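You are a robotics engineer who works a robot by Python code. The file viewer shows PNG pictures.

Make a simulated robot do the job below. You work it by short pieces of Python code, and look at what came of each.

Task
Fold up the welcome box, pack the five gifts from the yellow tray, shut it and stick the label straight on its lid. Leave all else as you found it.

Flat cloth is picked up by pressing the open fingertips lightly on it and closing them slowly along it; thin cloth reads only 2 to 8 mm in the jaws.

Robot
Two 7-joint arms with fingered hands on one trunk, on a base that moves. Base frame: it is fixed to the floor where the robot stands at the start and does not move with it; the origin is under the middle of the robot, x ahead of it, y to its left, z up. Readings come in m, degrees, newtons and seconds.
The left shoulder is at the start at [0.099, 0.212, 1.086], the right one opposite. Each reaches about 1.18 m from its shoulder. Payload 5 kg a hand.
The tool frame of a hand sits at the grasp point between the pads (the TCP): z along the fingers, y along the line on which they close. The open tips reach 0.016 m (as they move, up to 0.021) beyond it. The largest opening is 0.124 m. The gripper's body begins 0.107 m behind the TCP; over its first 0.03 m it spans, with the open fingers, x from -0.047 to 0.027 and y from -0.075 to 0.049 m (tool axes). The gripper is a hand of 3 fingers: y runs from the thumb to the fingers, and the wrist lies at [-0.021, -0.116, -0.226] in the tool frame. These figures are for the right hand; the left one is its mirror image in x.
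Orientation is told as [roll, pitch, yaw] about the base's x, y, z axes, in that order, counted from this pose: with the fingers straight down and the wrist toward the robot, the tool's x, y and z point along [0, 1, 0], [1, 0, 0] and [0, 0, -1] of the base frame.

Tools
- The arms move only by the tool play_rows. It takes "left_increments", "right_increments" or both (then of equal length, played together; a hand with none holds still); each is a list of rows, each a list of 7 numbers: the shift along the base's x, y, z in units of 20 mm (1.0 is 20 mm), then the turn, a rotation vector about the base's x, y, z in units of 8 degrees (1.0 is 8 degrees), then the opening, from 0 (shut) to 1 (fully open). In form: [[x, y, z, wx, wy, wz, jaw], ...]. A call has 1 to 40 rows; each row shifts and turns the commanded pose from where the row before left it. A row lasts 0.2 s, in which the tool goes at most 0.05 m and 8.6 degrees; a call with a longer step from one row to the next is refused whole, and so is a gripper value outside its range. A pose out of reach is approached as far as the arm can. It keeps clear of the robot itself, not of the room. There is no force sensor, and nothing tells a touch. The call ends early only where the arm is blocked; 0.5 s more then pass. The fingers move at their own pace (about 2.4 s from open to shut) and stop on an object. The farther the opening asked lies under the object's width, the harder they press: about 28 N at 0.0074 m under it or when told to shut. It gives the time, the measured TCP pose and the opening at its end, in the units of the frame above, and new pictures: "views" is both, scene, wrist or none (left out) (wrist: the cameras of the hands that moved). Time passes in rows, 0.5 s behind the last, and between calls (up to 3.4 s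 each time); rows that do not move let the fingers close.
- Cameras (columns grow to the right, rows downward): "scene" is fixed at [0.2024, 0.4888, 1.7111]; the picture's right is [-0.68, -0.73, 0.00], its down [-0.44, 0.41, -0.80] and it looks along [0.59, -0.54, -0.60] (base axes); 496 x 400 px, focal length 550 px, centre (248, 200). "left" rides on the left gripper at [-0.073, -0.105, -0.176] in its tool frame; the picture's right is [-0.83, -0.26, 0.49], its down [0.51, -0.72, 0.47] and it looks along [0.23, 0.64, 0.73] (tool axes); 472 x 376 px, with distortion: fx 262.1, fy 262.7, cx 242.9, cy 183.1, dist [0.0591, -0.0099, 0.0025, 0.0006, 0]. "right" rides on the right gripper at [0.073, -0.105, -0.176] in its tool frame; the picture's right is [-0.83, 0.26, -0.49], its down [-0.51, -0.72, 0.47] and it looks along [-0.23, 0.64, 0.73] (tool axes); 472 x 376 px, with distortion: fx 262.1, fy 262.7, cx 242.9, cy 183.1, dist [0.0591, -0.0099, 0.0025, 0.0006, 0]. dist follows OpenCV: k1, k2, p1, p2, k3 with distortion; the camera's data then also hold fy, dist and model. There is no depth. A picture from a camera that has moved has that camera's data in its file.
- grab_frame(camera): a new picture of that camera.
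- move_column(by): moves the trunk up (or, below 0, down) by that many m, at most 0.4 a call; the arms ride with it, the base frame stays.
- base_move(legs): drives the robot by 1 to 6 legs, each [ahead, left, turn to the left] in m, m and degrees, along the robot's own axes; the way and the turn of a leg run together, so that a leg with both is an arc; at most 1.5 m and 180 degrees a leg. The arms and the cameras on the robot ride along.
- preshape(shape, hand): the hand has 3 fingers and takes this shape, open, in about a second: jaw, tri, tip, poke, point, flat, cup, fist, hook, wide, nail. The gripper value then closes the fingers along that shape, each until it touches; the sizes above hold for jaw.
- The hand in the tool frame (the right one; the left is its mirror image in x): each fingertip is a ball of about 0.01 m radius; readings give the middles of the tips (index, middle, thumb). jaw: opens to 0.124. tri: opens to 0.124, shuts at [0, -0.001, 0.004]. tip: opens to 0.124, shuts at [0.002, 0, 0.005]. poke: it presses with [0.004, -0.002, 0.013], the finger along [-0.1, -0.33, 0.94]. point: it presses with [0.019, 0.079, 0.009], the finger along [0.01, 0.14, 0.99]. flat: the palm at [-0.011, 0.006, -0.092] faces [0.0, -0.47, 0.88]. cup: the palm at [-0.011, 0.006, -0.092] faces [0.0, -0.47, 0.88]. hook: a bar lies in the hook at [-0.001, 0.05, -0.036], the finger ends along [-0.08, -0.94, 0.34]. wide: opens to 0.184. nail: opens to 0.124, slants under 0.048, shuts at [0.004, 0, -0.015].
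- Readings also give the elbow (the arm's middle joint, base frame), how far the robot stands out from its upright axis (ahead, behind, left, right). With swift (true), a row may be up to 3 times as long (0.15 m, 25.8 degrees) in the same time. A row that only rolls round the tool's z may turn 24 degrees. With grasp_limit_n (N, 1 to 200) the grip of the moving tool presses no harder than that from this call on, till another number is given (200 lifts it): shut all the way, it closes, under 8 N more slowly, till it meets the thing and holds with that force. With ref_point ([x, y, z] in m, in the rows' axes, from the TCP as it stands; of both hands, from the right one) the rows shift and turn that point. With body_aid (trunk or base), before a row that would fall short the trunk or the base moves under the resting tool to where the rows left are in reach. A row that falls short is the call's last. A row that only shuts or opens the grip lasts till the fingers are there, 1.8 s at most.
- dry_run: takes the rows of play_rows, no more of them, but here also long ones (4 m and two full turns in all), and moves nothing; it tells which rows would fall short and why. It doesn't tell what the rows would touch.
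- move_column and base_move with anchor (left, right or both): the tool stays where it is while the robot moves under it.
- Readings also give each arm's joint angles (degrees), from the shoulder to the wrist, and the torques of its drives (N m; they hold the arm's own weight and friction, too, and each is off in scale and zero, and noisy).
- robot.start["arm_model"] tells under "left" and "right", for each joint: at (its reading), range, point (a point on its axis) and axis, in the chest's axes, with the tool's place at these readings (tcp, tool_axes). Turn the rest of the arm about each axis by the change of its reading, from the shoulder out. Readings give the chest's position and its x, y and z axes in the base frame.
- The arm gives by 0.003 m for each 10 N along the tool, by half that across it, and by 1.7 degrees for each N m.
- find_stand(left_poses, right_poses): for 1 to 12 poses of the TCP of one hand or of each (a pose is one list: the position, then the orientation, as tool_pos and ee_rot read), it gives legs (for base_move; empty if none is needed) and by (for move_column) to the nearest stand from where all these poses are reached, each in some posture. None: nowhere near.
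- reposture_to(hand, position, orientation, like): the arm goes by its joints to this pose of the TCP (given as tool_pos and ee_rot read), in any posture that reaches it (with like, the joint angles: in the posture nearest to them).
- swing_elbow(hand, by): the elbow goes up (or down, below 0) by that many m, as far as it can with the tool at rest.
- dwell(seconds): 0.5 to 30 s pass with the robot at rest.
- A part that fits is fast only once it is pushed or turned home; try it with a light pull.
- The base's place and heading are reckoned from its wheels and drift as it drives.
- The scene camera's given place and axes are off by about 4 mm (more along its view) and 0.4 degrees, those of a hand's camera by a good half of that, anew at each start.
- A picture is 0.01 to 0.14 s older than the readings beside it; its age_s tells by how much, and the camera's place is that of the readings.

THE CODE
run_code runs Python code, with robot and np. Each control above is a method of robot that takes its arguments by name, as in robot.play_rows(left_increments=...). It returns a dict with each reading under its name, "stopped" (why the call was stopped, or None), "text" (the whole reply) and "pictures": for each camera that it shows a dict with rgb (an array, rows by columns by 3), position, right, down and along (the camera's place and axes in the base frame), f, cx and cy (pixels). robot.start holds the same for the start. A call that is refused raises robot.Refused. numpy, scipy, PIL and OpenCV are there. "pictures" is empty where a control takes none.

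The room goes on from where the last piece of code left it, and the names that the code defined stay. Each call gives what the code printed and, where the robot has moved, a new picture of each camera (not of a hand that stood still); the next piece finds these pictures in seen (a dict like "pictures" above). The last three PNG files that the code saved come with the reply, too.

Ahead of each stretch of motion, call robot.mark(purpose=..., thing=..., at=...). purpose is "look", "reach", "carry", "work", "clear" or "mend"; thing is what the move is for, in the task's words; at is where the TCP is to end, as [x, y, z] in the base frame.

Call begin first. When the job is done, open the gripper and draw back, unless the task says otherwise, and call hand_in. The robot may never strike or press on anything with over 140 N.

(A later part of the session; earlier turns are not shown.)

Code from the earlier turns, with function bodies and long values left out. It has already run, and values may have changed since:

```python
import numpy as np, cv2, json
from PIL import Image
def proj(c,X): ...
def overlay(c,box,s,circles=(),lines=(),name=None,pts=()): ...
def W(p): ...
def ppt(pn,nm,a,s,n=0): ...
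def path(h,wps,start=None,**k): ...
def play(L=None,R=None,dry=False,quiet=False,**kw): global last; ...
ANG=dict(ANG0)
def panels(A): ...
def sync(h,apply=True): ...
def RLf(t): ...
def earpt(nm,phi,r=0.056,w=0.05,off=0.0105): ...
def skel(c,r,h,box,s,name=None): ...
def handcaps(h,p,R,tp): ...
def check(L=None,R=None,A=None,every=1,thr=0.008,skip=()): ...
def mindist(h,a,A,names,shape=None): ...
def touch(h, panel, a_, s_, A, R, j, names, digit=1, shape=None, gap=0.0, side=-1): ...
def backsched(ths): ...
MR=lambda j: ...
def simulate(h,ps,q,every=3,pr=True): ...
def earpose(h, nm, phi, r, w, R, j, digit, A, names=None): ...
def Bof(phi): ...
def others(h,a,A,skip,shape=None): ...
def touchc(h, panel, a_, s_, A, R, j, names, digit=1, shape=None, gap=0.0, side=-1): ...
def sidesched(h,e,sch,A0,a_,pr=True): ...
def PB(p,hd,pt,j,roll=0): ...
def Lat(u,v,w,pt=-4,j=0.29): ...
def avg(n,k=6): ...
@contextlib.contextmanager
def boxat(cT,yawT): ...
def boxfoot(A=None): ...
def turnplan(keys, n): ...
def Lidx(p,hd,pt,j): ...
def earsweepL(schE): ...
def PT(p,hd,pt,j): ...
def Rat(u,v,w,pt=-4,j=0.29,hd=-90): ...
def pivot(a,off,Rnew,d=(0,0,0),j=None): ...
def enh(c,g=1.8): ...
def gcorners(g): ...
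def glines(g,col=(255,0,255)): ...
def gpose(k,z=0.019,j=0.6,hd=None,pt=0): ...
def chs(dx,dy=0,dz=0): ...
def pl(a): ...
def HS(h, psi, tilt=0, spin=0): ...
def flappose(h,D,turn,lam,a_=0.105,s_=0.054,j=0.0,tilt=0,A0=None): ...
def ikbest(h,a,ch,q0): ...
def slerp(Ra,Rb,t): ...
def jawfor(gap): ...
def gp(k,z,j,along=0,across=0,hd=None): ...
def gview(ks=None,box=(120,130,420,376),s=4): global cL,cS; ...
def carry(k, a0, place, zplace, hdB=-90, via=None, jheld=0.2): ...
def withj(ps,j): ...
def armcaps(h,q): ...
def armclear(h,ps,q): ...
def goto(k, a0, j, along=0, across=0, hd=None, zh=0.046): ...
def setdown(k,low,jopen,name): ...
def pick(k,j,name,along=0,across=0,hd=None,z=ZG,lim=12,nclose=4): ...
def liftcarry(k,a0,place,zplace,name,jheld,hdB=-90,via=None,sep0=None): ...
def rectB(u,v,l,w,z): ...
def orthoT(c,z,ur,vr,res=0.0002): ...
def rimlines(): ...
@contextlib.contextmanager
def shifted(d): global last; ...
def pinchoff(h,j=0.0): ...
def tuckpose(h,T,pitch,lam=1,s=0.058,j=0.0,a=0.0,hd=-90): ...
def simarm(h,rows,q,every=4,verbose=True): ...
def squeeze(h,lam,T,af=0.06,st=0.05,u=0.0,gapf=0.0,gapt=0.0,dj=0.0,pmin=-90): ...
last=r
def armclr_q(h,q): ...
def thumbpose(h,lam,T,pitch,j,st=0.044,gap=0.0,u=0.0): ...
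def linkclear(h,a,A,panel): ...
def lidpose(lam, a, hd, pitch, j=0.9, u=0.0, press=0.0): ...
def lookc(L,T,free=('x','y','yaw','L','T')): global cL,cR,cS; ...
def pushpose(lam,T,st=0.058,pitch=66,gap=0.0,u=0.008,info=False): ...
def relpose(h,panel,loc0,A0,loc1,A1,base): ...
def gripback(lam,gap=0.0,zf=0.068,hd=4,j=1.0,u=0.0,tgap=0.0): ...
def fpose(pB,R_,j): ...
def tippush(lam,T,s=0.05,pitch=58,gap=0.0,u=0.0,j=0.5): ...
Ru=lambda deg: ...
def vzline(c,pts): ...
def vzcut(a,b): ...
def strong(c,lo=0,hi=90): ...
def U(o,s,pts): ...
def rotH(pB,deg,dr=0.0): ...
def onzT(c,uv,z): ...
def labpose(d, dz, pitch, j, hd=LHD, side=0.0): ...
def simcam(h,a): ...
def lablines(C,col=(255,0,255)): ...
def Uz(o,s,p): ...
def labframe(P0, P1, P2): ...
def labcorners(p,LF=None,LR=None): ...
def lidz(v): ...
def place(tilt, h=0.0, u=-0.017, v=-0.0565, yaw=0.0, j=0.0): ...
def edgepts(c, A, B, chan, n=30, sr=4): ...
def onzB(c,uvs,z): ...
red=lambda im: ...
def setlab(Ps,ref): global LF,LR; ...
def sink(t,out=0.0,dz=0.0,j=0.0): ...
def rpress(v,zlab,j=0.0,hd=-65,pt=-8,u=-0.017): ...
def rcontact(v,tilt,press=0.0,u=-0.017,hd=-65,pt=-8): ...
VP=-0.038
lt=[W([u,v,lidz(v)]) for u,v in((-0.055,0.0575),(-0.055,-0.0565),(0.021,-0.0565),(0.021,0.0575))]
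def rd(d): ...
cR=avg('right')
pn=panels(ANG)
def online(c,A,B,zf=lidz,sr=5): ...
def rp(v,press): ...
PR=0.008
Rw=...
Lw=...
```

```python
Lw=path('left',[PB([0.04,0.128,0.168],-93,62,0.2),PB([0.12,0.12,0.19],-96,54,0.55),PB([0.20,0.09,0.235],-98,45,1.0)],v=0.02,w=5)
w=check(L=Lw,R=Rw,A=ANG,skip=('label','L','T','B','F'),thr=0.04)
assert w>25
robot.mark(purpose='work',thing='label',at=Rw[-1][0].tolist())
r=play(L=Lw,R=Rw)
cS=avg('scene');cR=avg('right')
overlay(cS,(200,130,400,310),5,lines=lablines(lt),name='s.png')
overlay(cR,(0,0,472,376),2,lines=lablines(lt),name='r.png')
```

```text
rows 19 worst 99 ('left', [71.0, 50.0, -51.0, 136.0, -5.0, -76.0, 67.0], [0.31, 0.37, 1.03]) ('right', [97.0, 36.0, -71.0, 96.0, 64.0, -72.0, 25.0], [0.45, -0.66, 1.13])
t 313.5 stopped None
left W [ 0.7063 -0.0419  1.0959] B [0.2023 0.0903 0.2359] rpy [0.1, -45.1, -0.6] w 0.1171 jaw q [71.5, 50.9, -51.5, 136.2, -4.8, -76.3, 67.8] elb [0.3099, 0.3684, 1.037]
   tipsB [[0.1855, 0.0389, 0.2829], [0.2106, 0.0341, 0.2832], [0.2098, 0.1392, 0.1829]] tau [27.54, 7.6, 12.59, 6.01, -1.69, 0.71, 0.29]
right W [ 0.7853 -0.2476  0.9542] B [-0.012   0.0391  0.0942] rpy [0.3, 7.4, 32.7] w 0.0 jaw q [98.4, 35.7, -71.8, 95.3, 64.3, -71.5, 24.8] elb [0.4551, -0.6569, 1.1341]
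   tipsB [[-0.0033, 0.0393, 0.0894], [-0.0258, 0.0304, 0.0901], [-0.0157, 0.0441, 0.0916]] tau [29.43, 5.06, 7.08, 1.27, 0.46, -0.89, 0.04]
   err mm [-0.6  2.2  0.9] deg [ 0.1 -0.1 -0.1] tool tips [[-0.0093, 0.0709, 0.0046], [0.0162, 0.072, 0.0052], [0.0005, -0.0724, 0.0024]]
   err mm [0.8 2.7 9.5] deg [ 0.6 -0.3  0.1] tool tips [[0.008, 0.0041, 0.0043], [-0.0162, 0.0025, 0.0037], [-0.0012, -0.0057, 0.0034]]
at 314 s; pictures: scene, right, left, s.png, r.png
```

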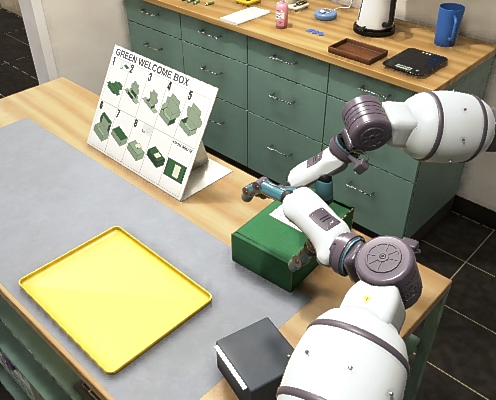

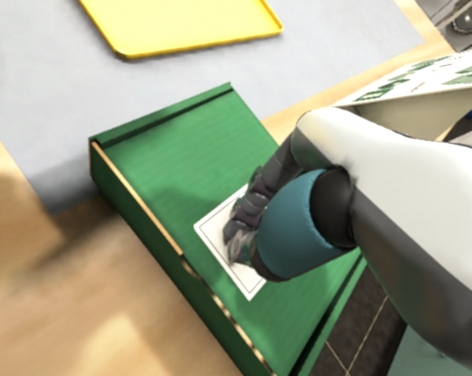

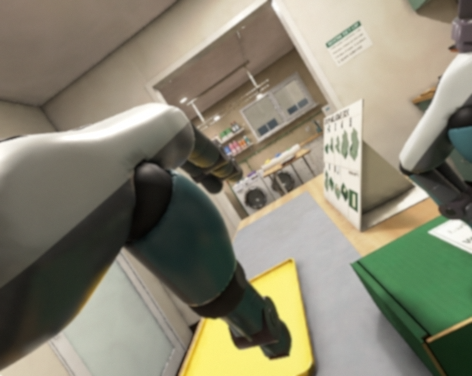

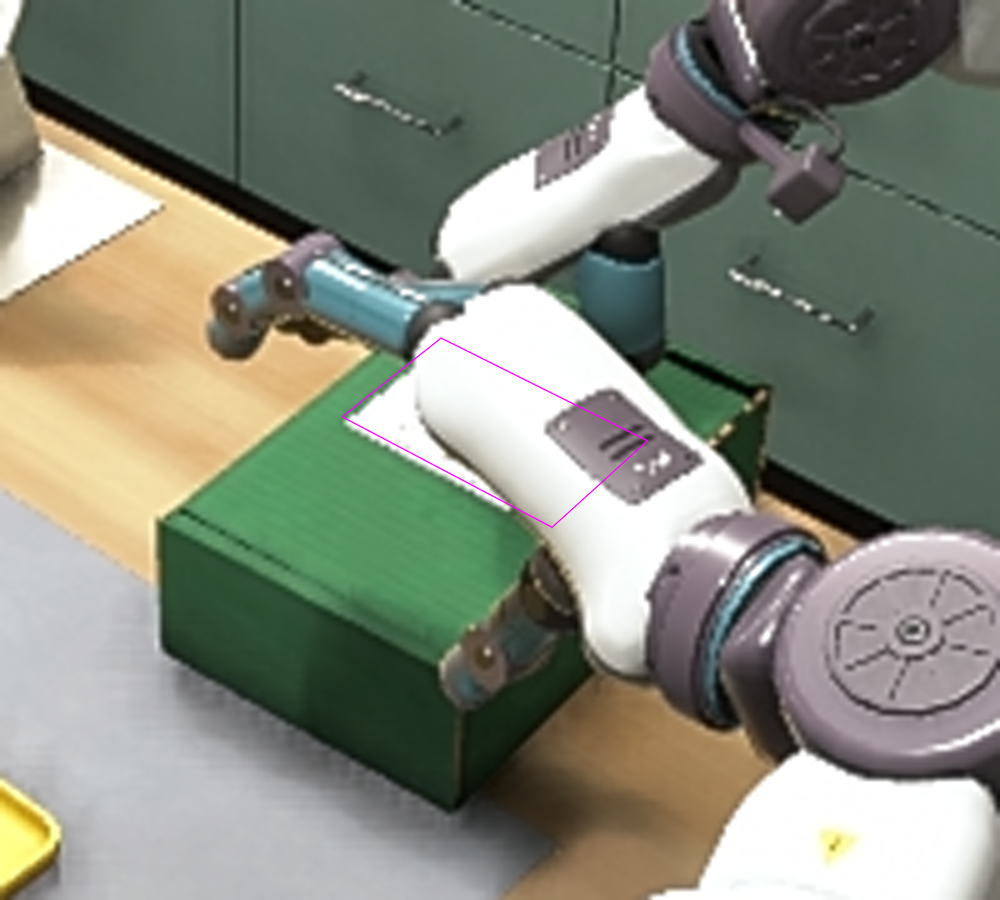

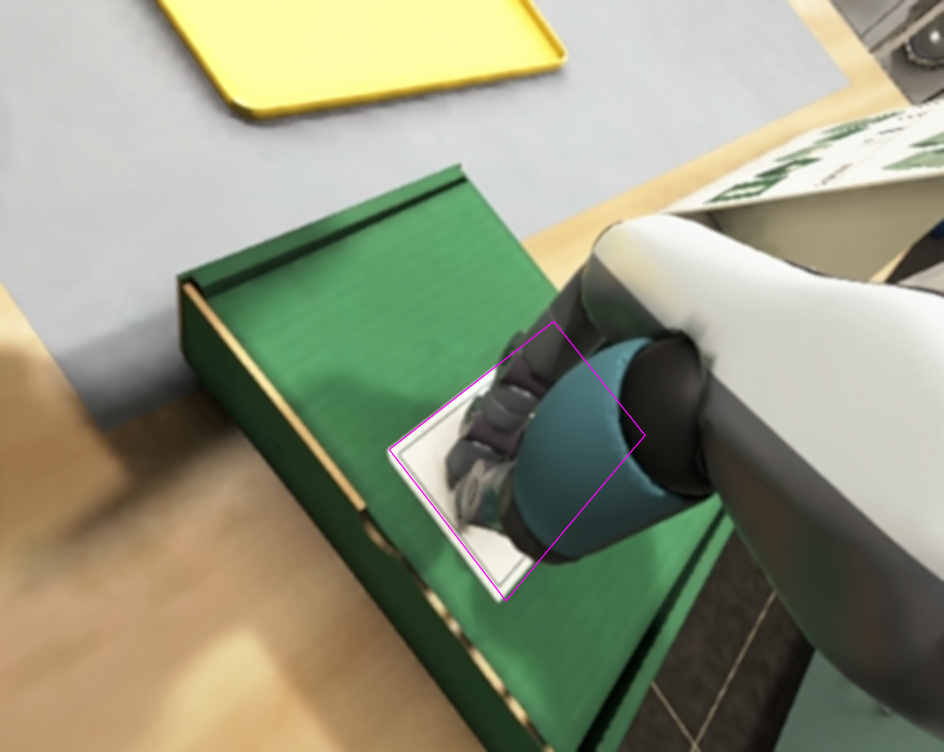

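```python
Rw=[rp(0.039,0.001),rp(0.039,-0.012)]
Rw+=list(path('right',[PB([-0.04,0.04,0.145],-65,-4,0.15),PB([-0.16,0.045,0.215],-65,5,1.0)],start=Rw[-1],v=0.018,w=4))
print(len(Rw),[round(float(p[2]),2) for p in Rw])
w=check(R=Rw[2:],A=ANG,skip=('label',),thr=0.02)
print(simarm('right',Rw,np.array(last['right_joint angles']),verbose=False))
assert w>10
robot.mark(purpose='clear',thing='welcome box',at=Rw[-1][0].tolist())
r=play(R=Rw)
cS=avg('scene');cR=avg('right');cL=avg('left')
overlay(cS,(0,0,496,400),2,name='s.png')
overlay(cR,(0,0,472,376),2,name='r.png')
overlay(cL,(236,150,472,376),4,name='l.png')
```

```text
14 [0.0, 0.0, 0.03, 0.08, 0.13, 0.22, 0.33, 0.43, 0.53, 0.64, 0.74, 0.84, 0.95, 1.0]
0  R {L: (mid2, 19)}
rows 12 worst 19 ('right', [100.0, 52.0, -63.0, 101.0, 73.0, -65.0, 14.0], [0.37, -0.76, 1.17])
(array([ 99.98819213,  52.05858982, -62.71864653, 100.8667914 ,
        73.15255991, -64.74765291,  13.6491439 ]), {'margin': 42, 'err': np.float64(0.0001), 'clear': np.float64(0.246), 'dq': 2})
t 316.9 stopped None
right W [ 0.7979 -0.3951  1.0759] B [-0.1599  0.046   0.2159] rpy [0.2, -4.7, 32.6] w 0.0523 jaw q [99.3, 52.3, -62.1, 101.2, 73.3, -65.1, 13.5] elb [0.3741, -0.7613, 1.1733]
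   tipsB [[-0.1354, 0.0152, 0.2143], [-0.1587, 0.0047, 0.2131], [-0.1754, 0.0799, 0.2088]] tau [37.93, 6.47, 16.14, 1.24, 0.09, 1.32, 0.33]
   err mm [-1.  -0.   0.9] deg [0.  0.4 0.1] tool tips [[0.0091, 0.038, 0.0048], [-0.0164, 0.0376, 0.0058], [0.0003, -0.0377, 0.004]]
at 317 s; pictures: scene, right, s.png, r.png, l.png
```

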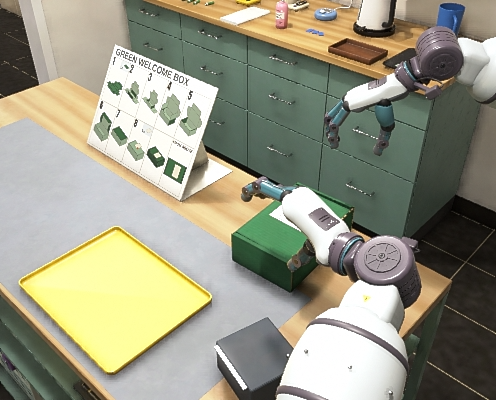

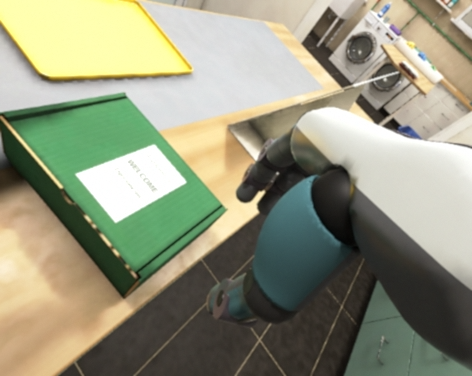

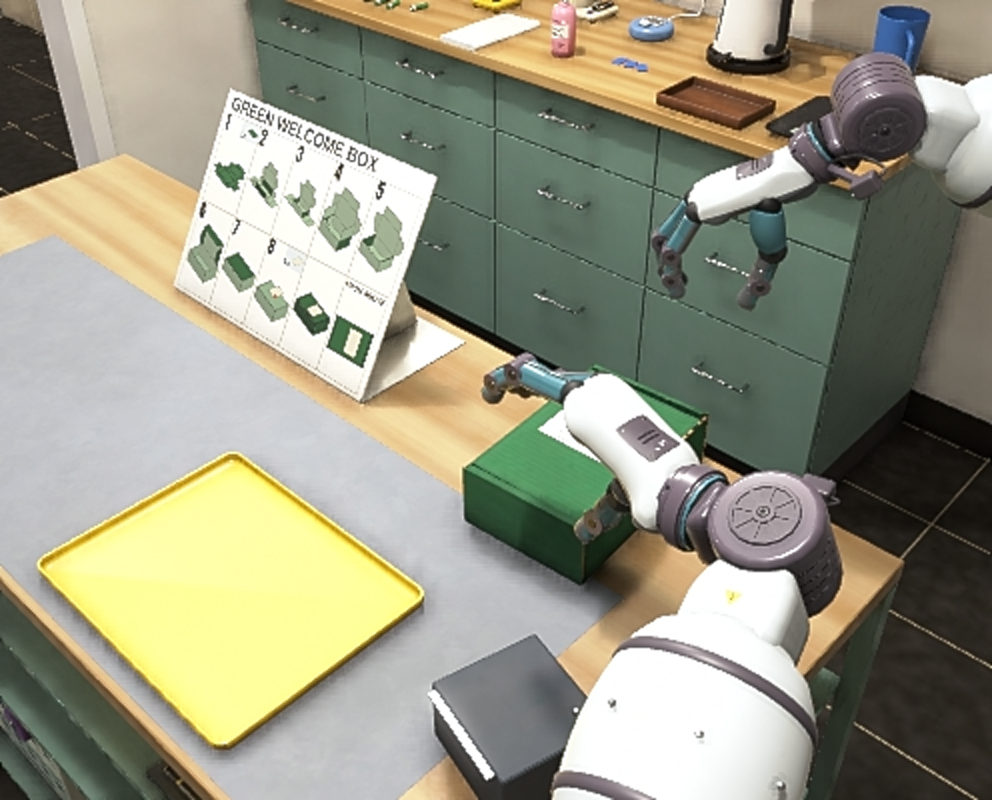

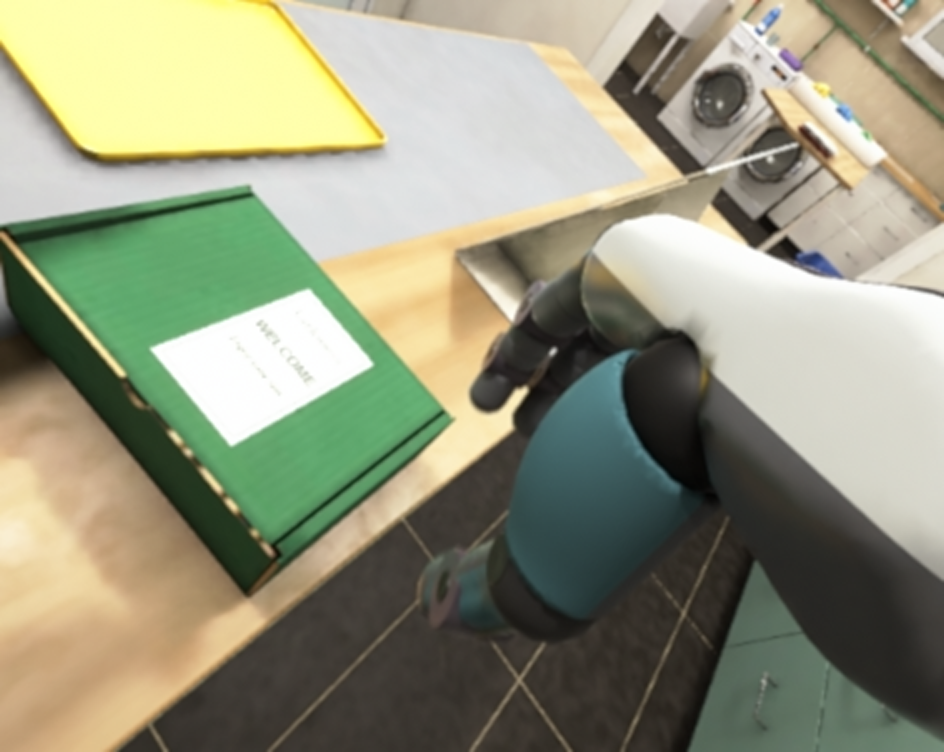

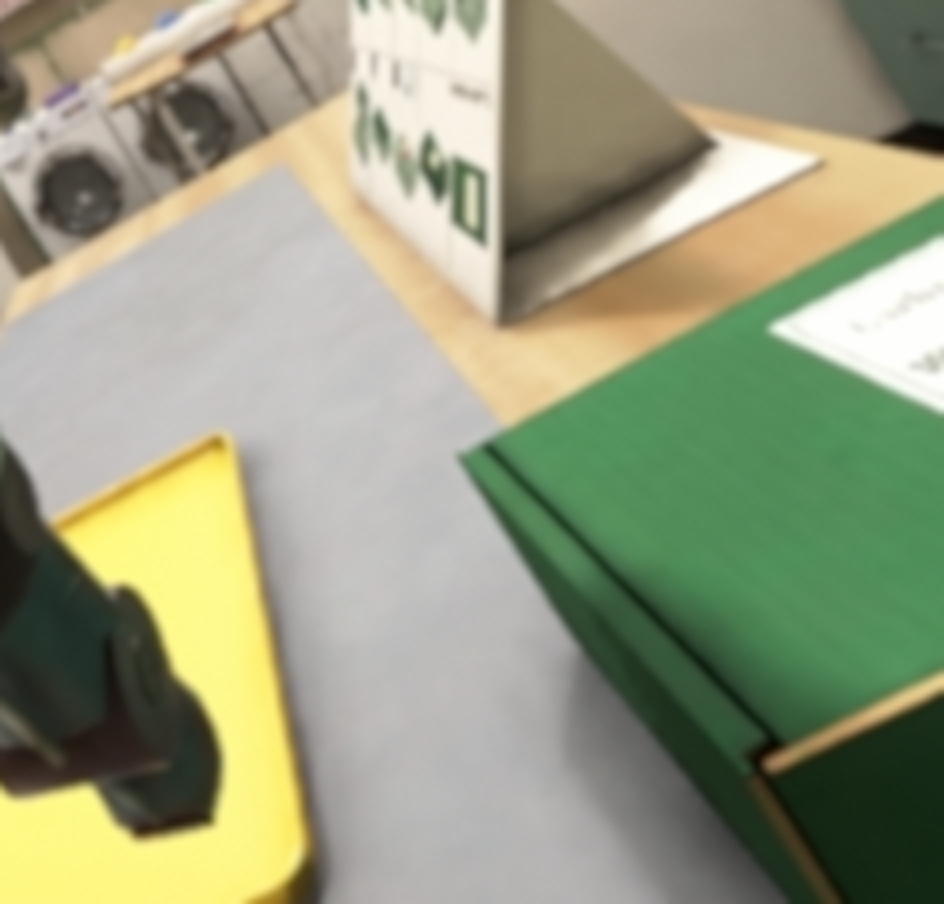

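```python
cR=avg('right');cS=avg('scene')
for nm,A,B in(('label left',(0.023,-0.05),(0.023,0.052)),('label right',(-0.053,-0.05),(-0.053,0.052))):
    E=online(cR,A,B,sr=4);k=np.polyfit(E[:,1],E[:,0],1);print(nm,'yaw',-np.degrees(k[0]).round(2),'u',k[1].round(4))
for nm,A,B in(('label near',(0.018,0.058),(-0.047,0.058)),('label far',(0.018,-0.055),(-0.047,-0.055)),('lid back',(0.10,-0.0766),(-0.10,-0.0766))):
    E=online(cR,A,B,sr=3);k=np.polyfit(E[:,0],E[:,1],1);print(nm,'yaw',np.degrees(k[0]).round(2),'v',E[:,1].mean().round(4))
s0=robot.start['pictures']['scene']['rgb']
Image.fromarray(np.hstack([cv2.resize(np.array(s0,np.uint8),None,fx=1.5,fy=1.5),cv2.resize(cS['rgb'],None,fx=1.5,fy=1.5)])).save('cmp.png')
overlay(cR,(0,0,472,376),2,name='r.png')
```

```text
label left yaw -0.1 u 0.0221
label right yaw -0.18 u -0.0546
label near yaw -0.25 v 0.0586
label far yaw -0.36 v -0.0556
lid back yaw 0.22 v -0.0768
at 319 s; pictures: cmp.png, r.png
```

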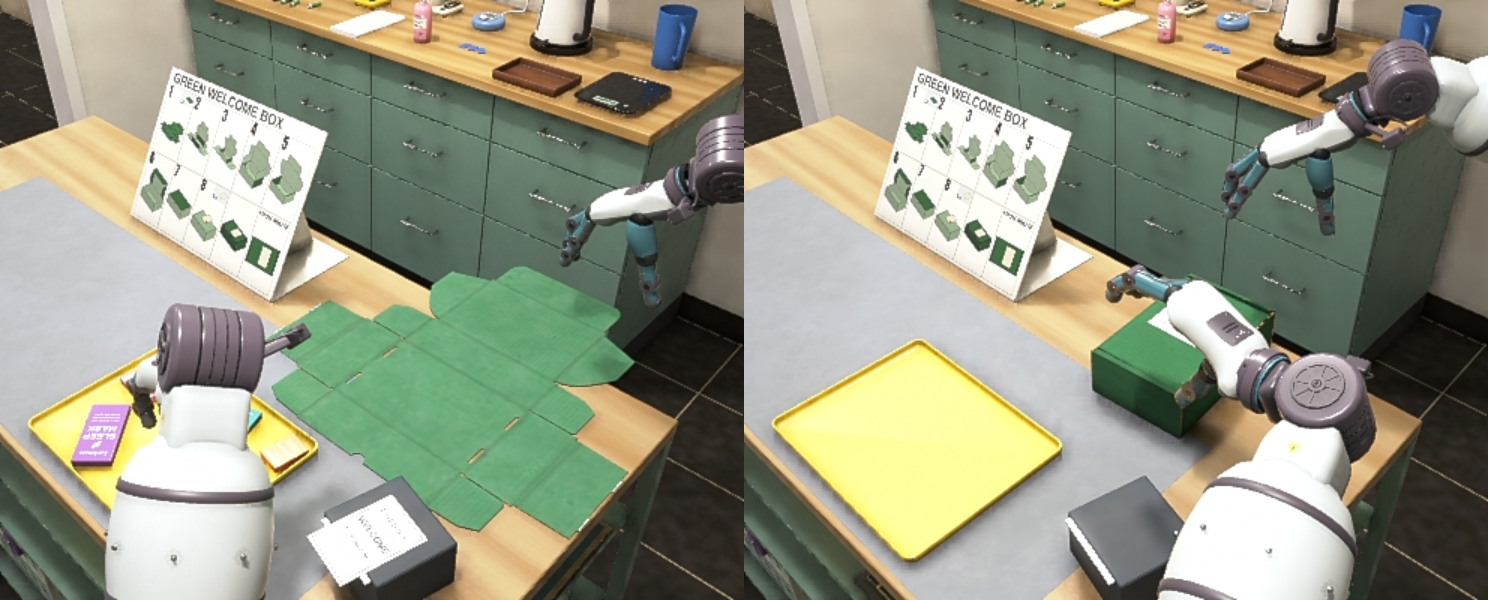

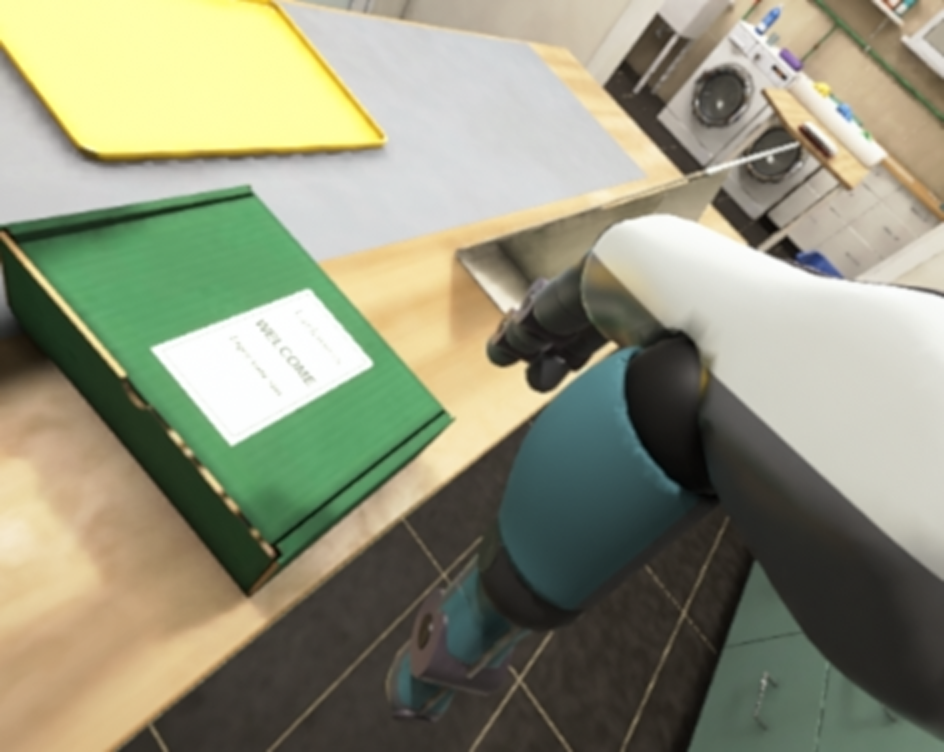

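Request:
hand_in()

```text
Handed in.
```

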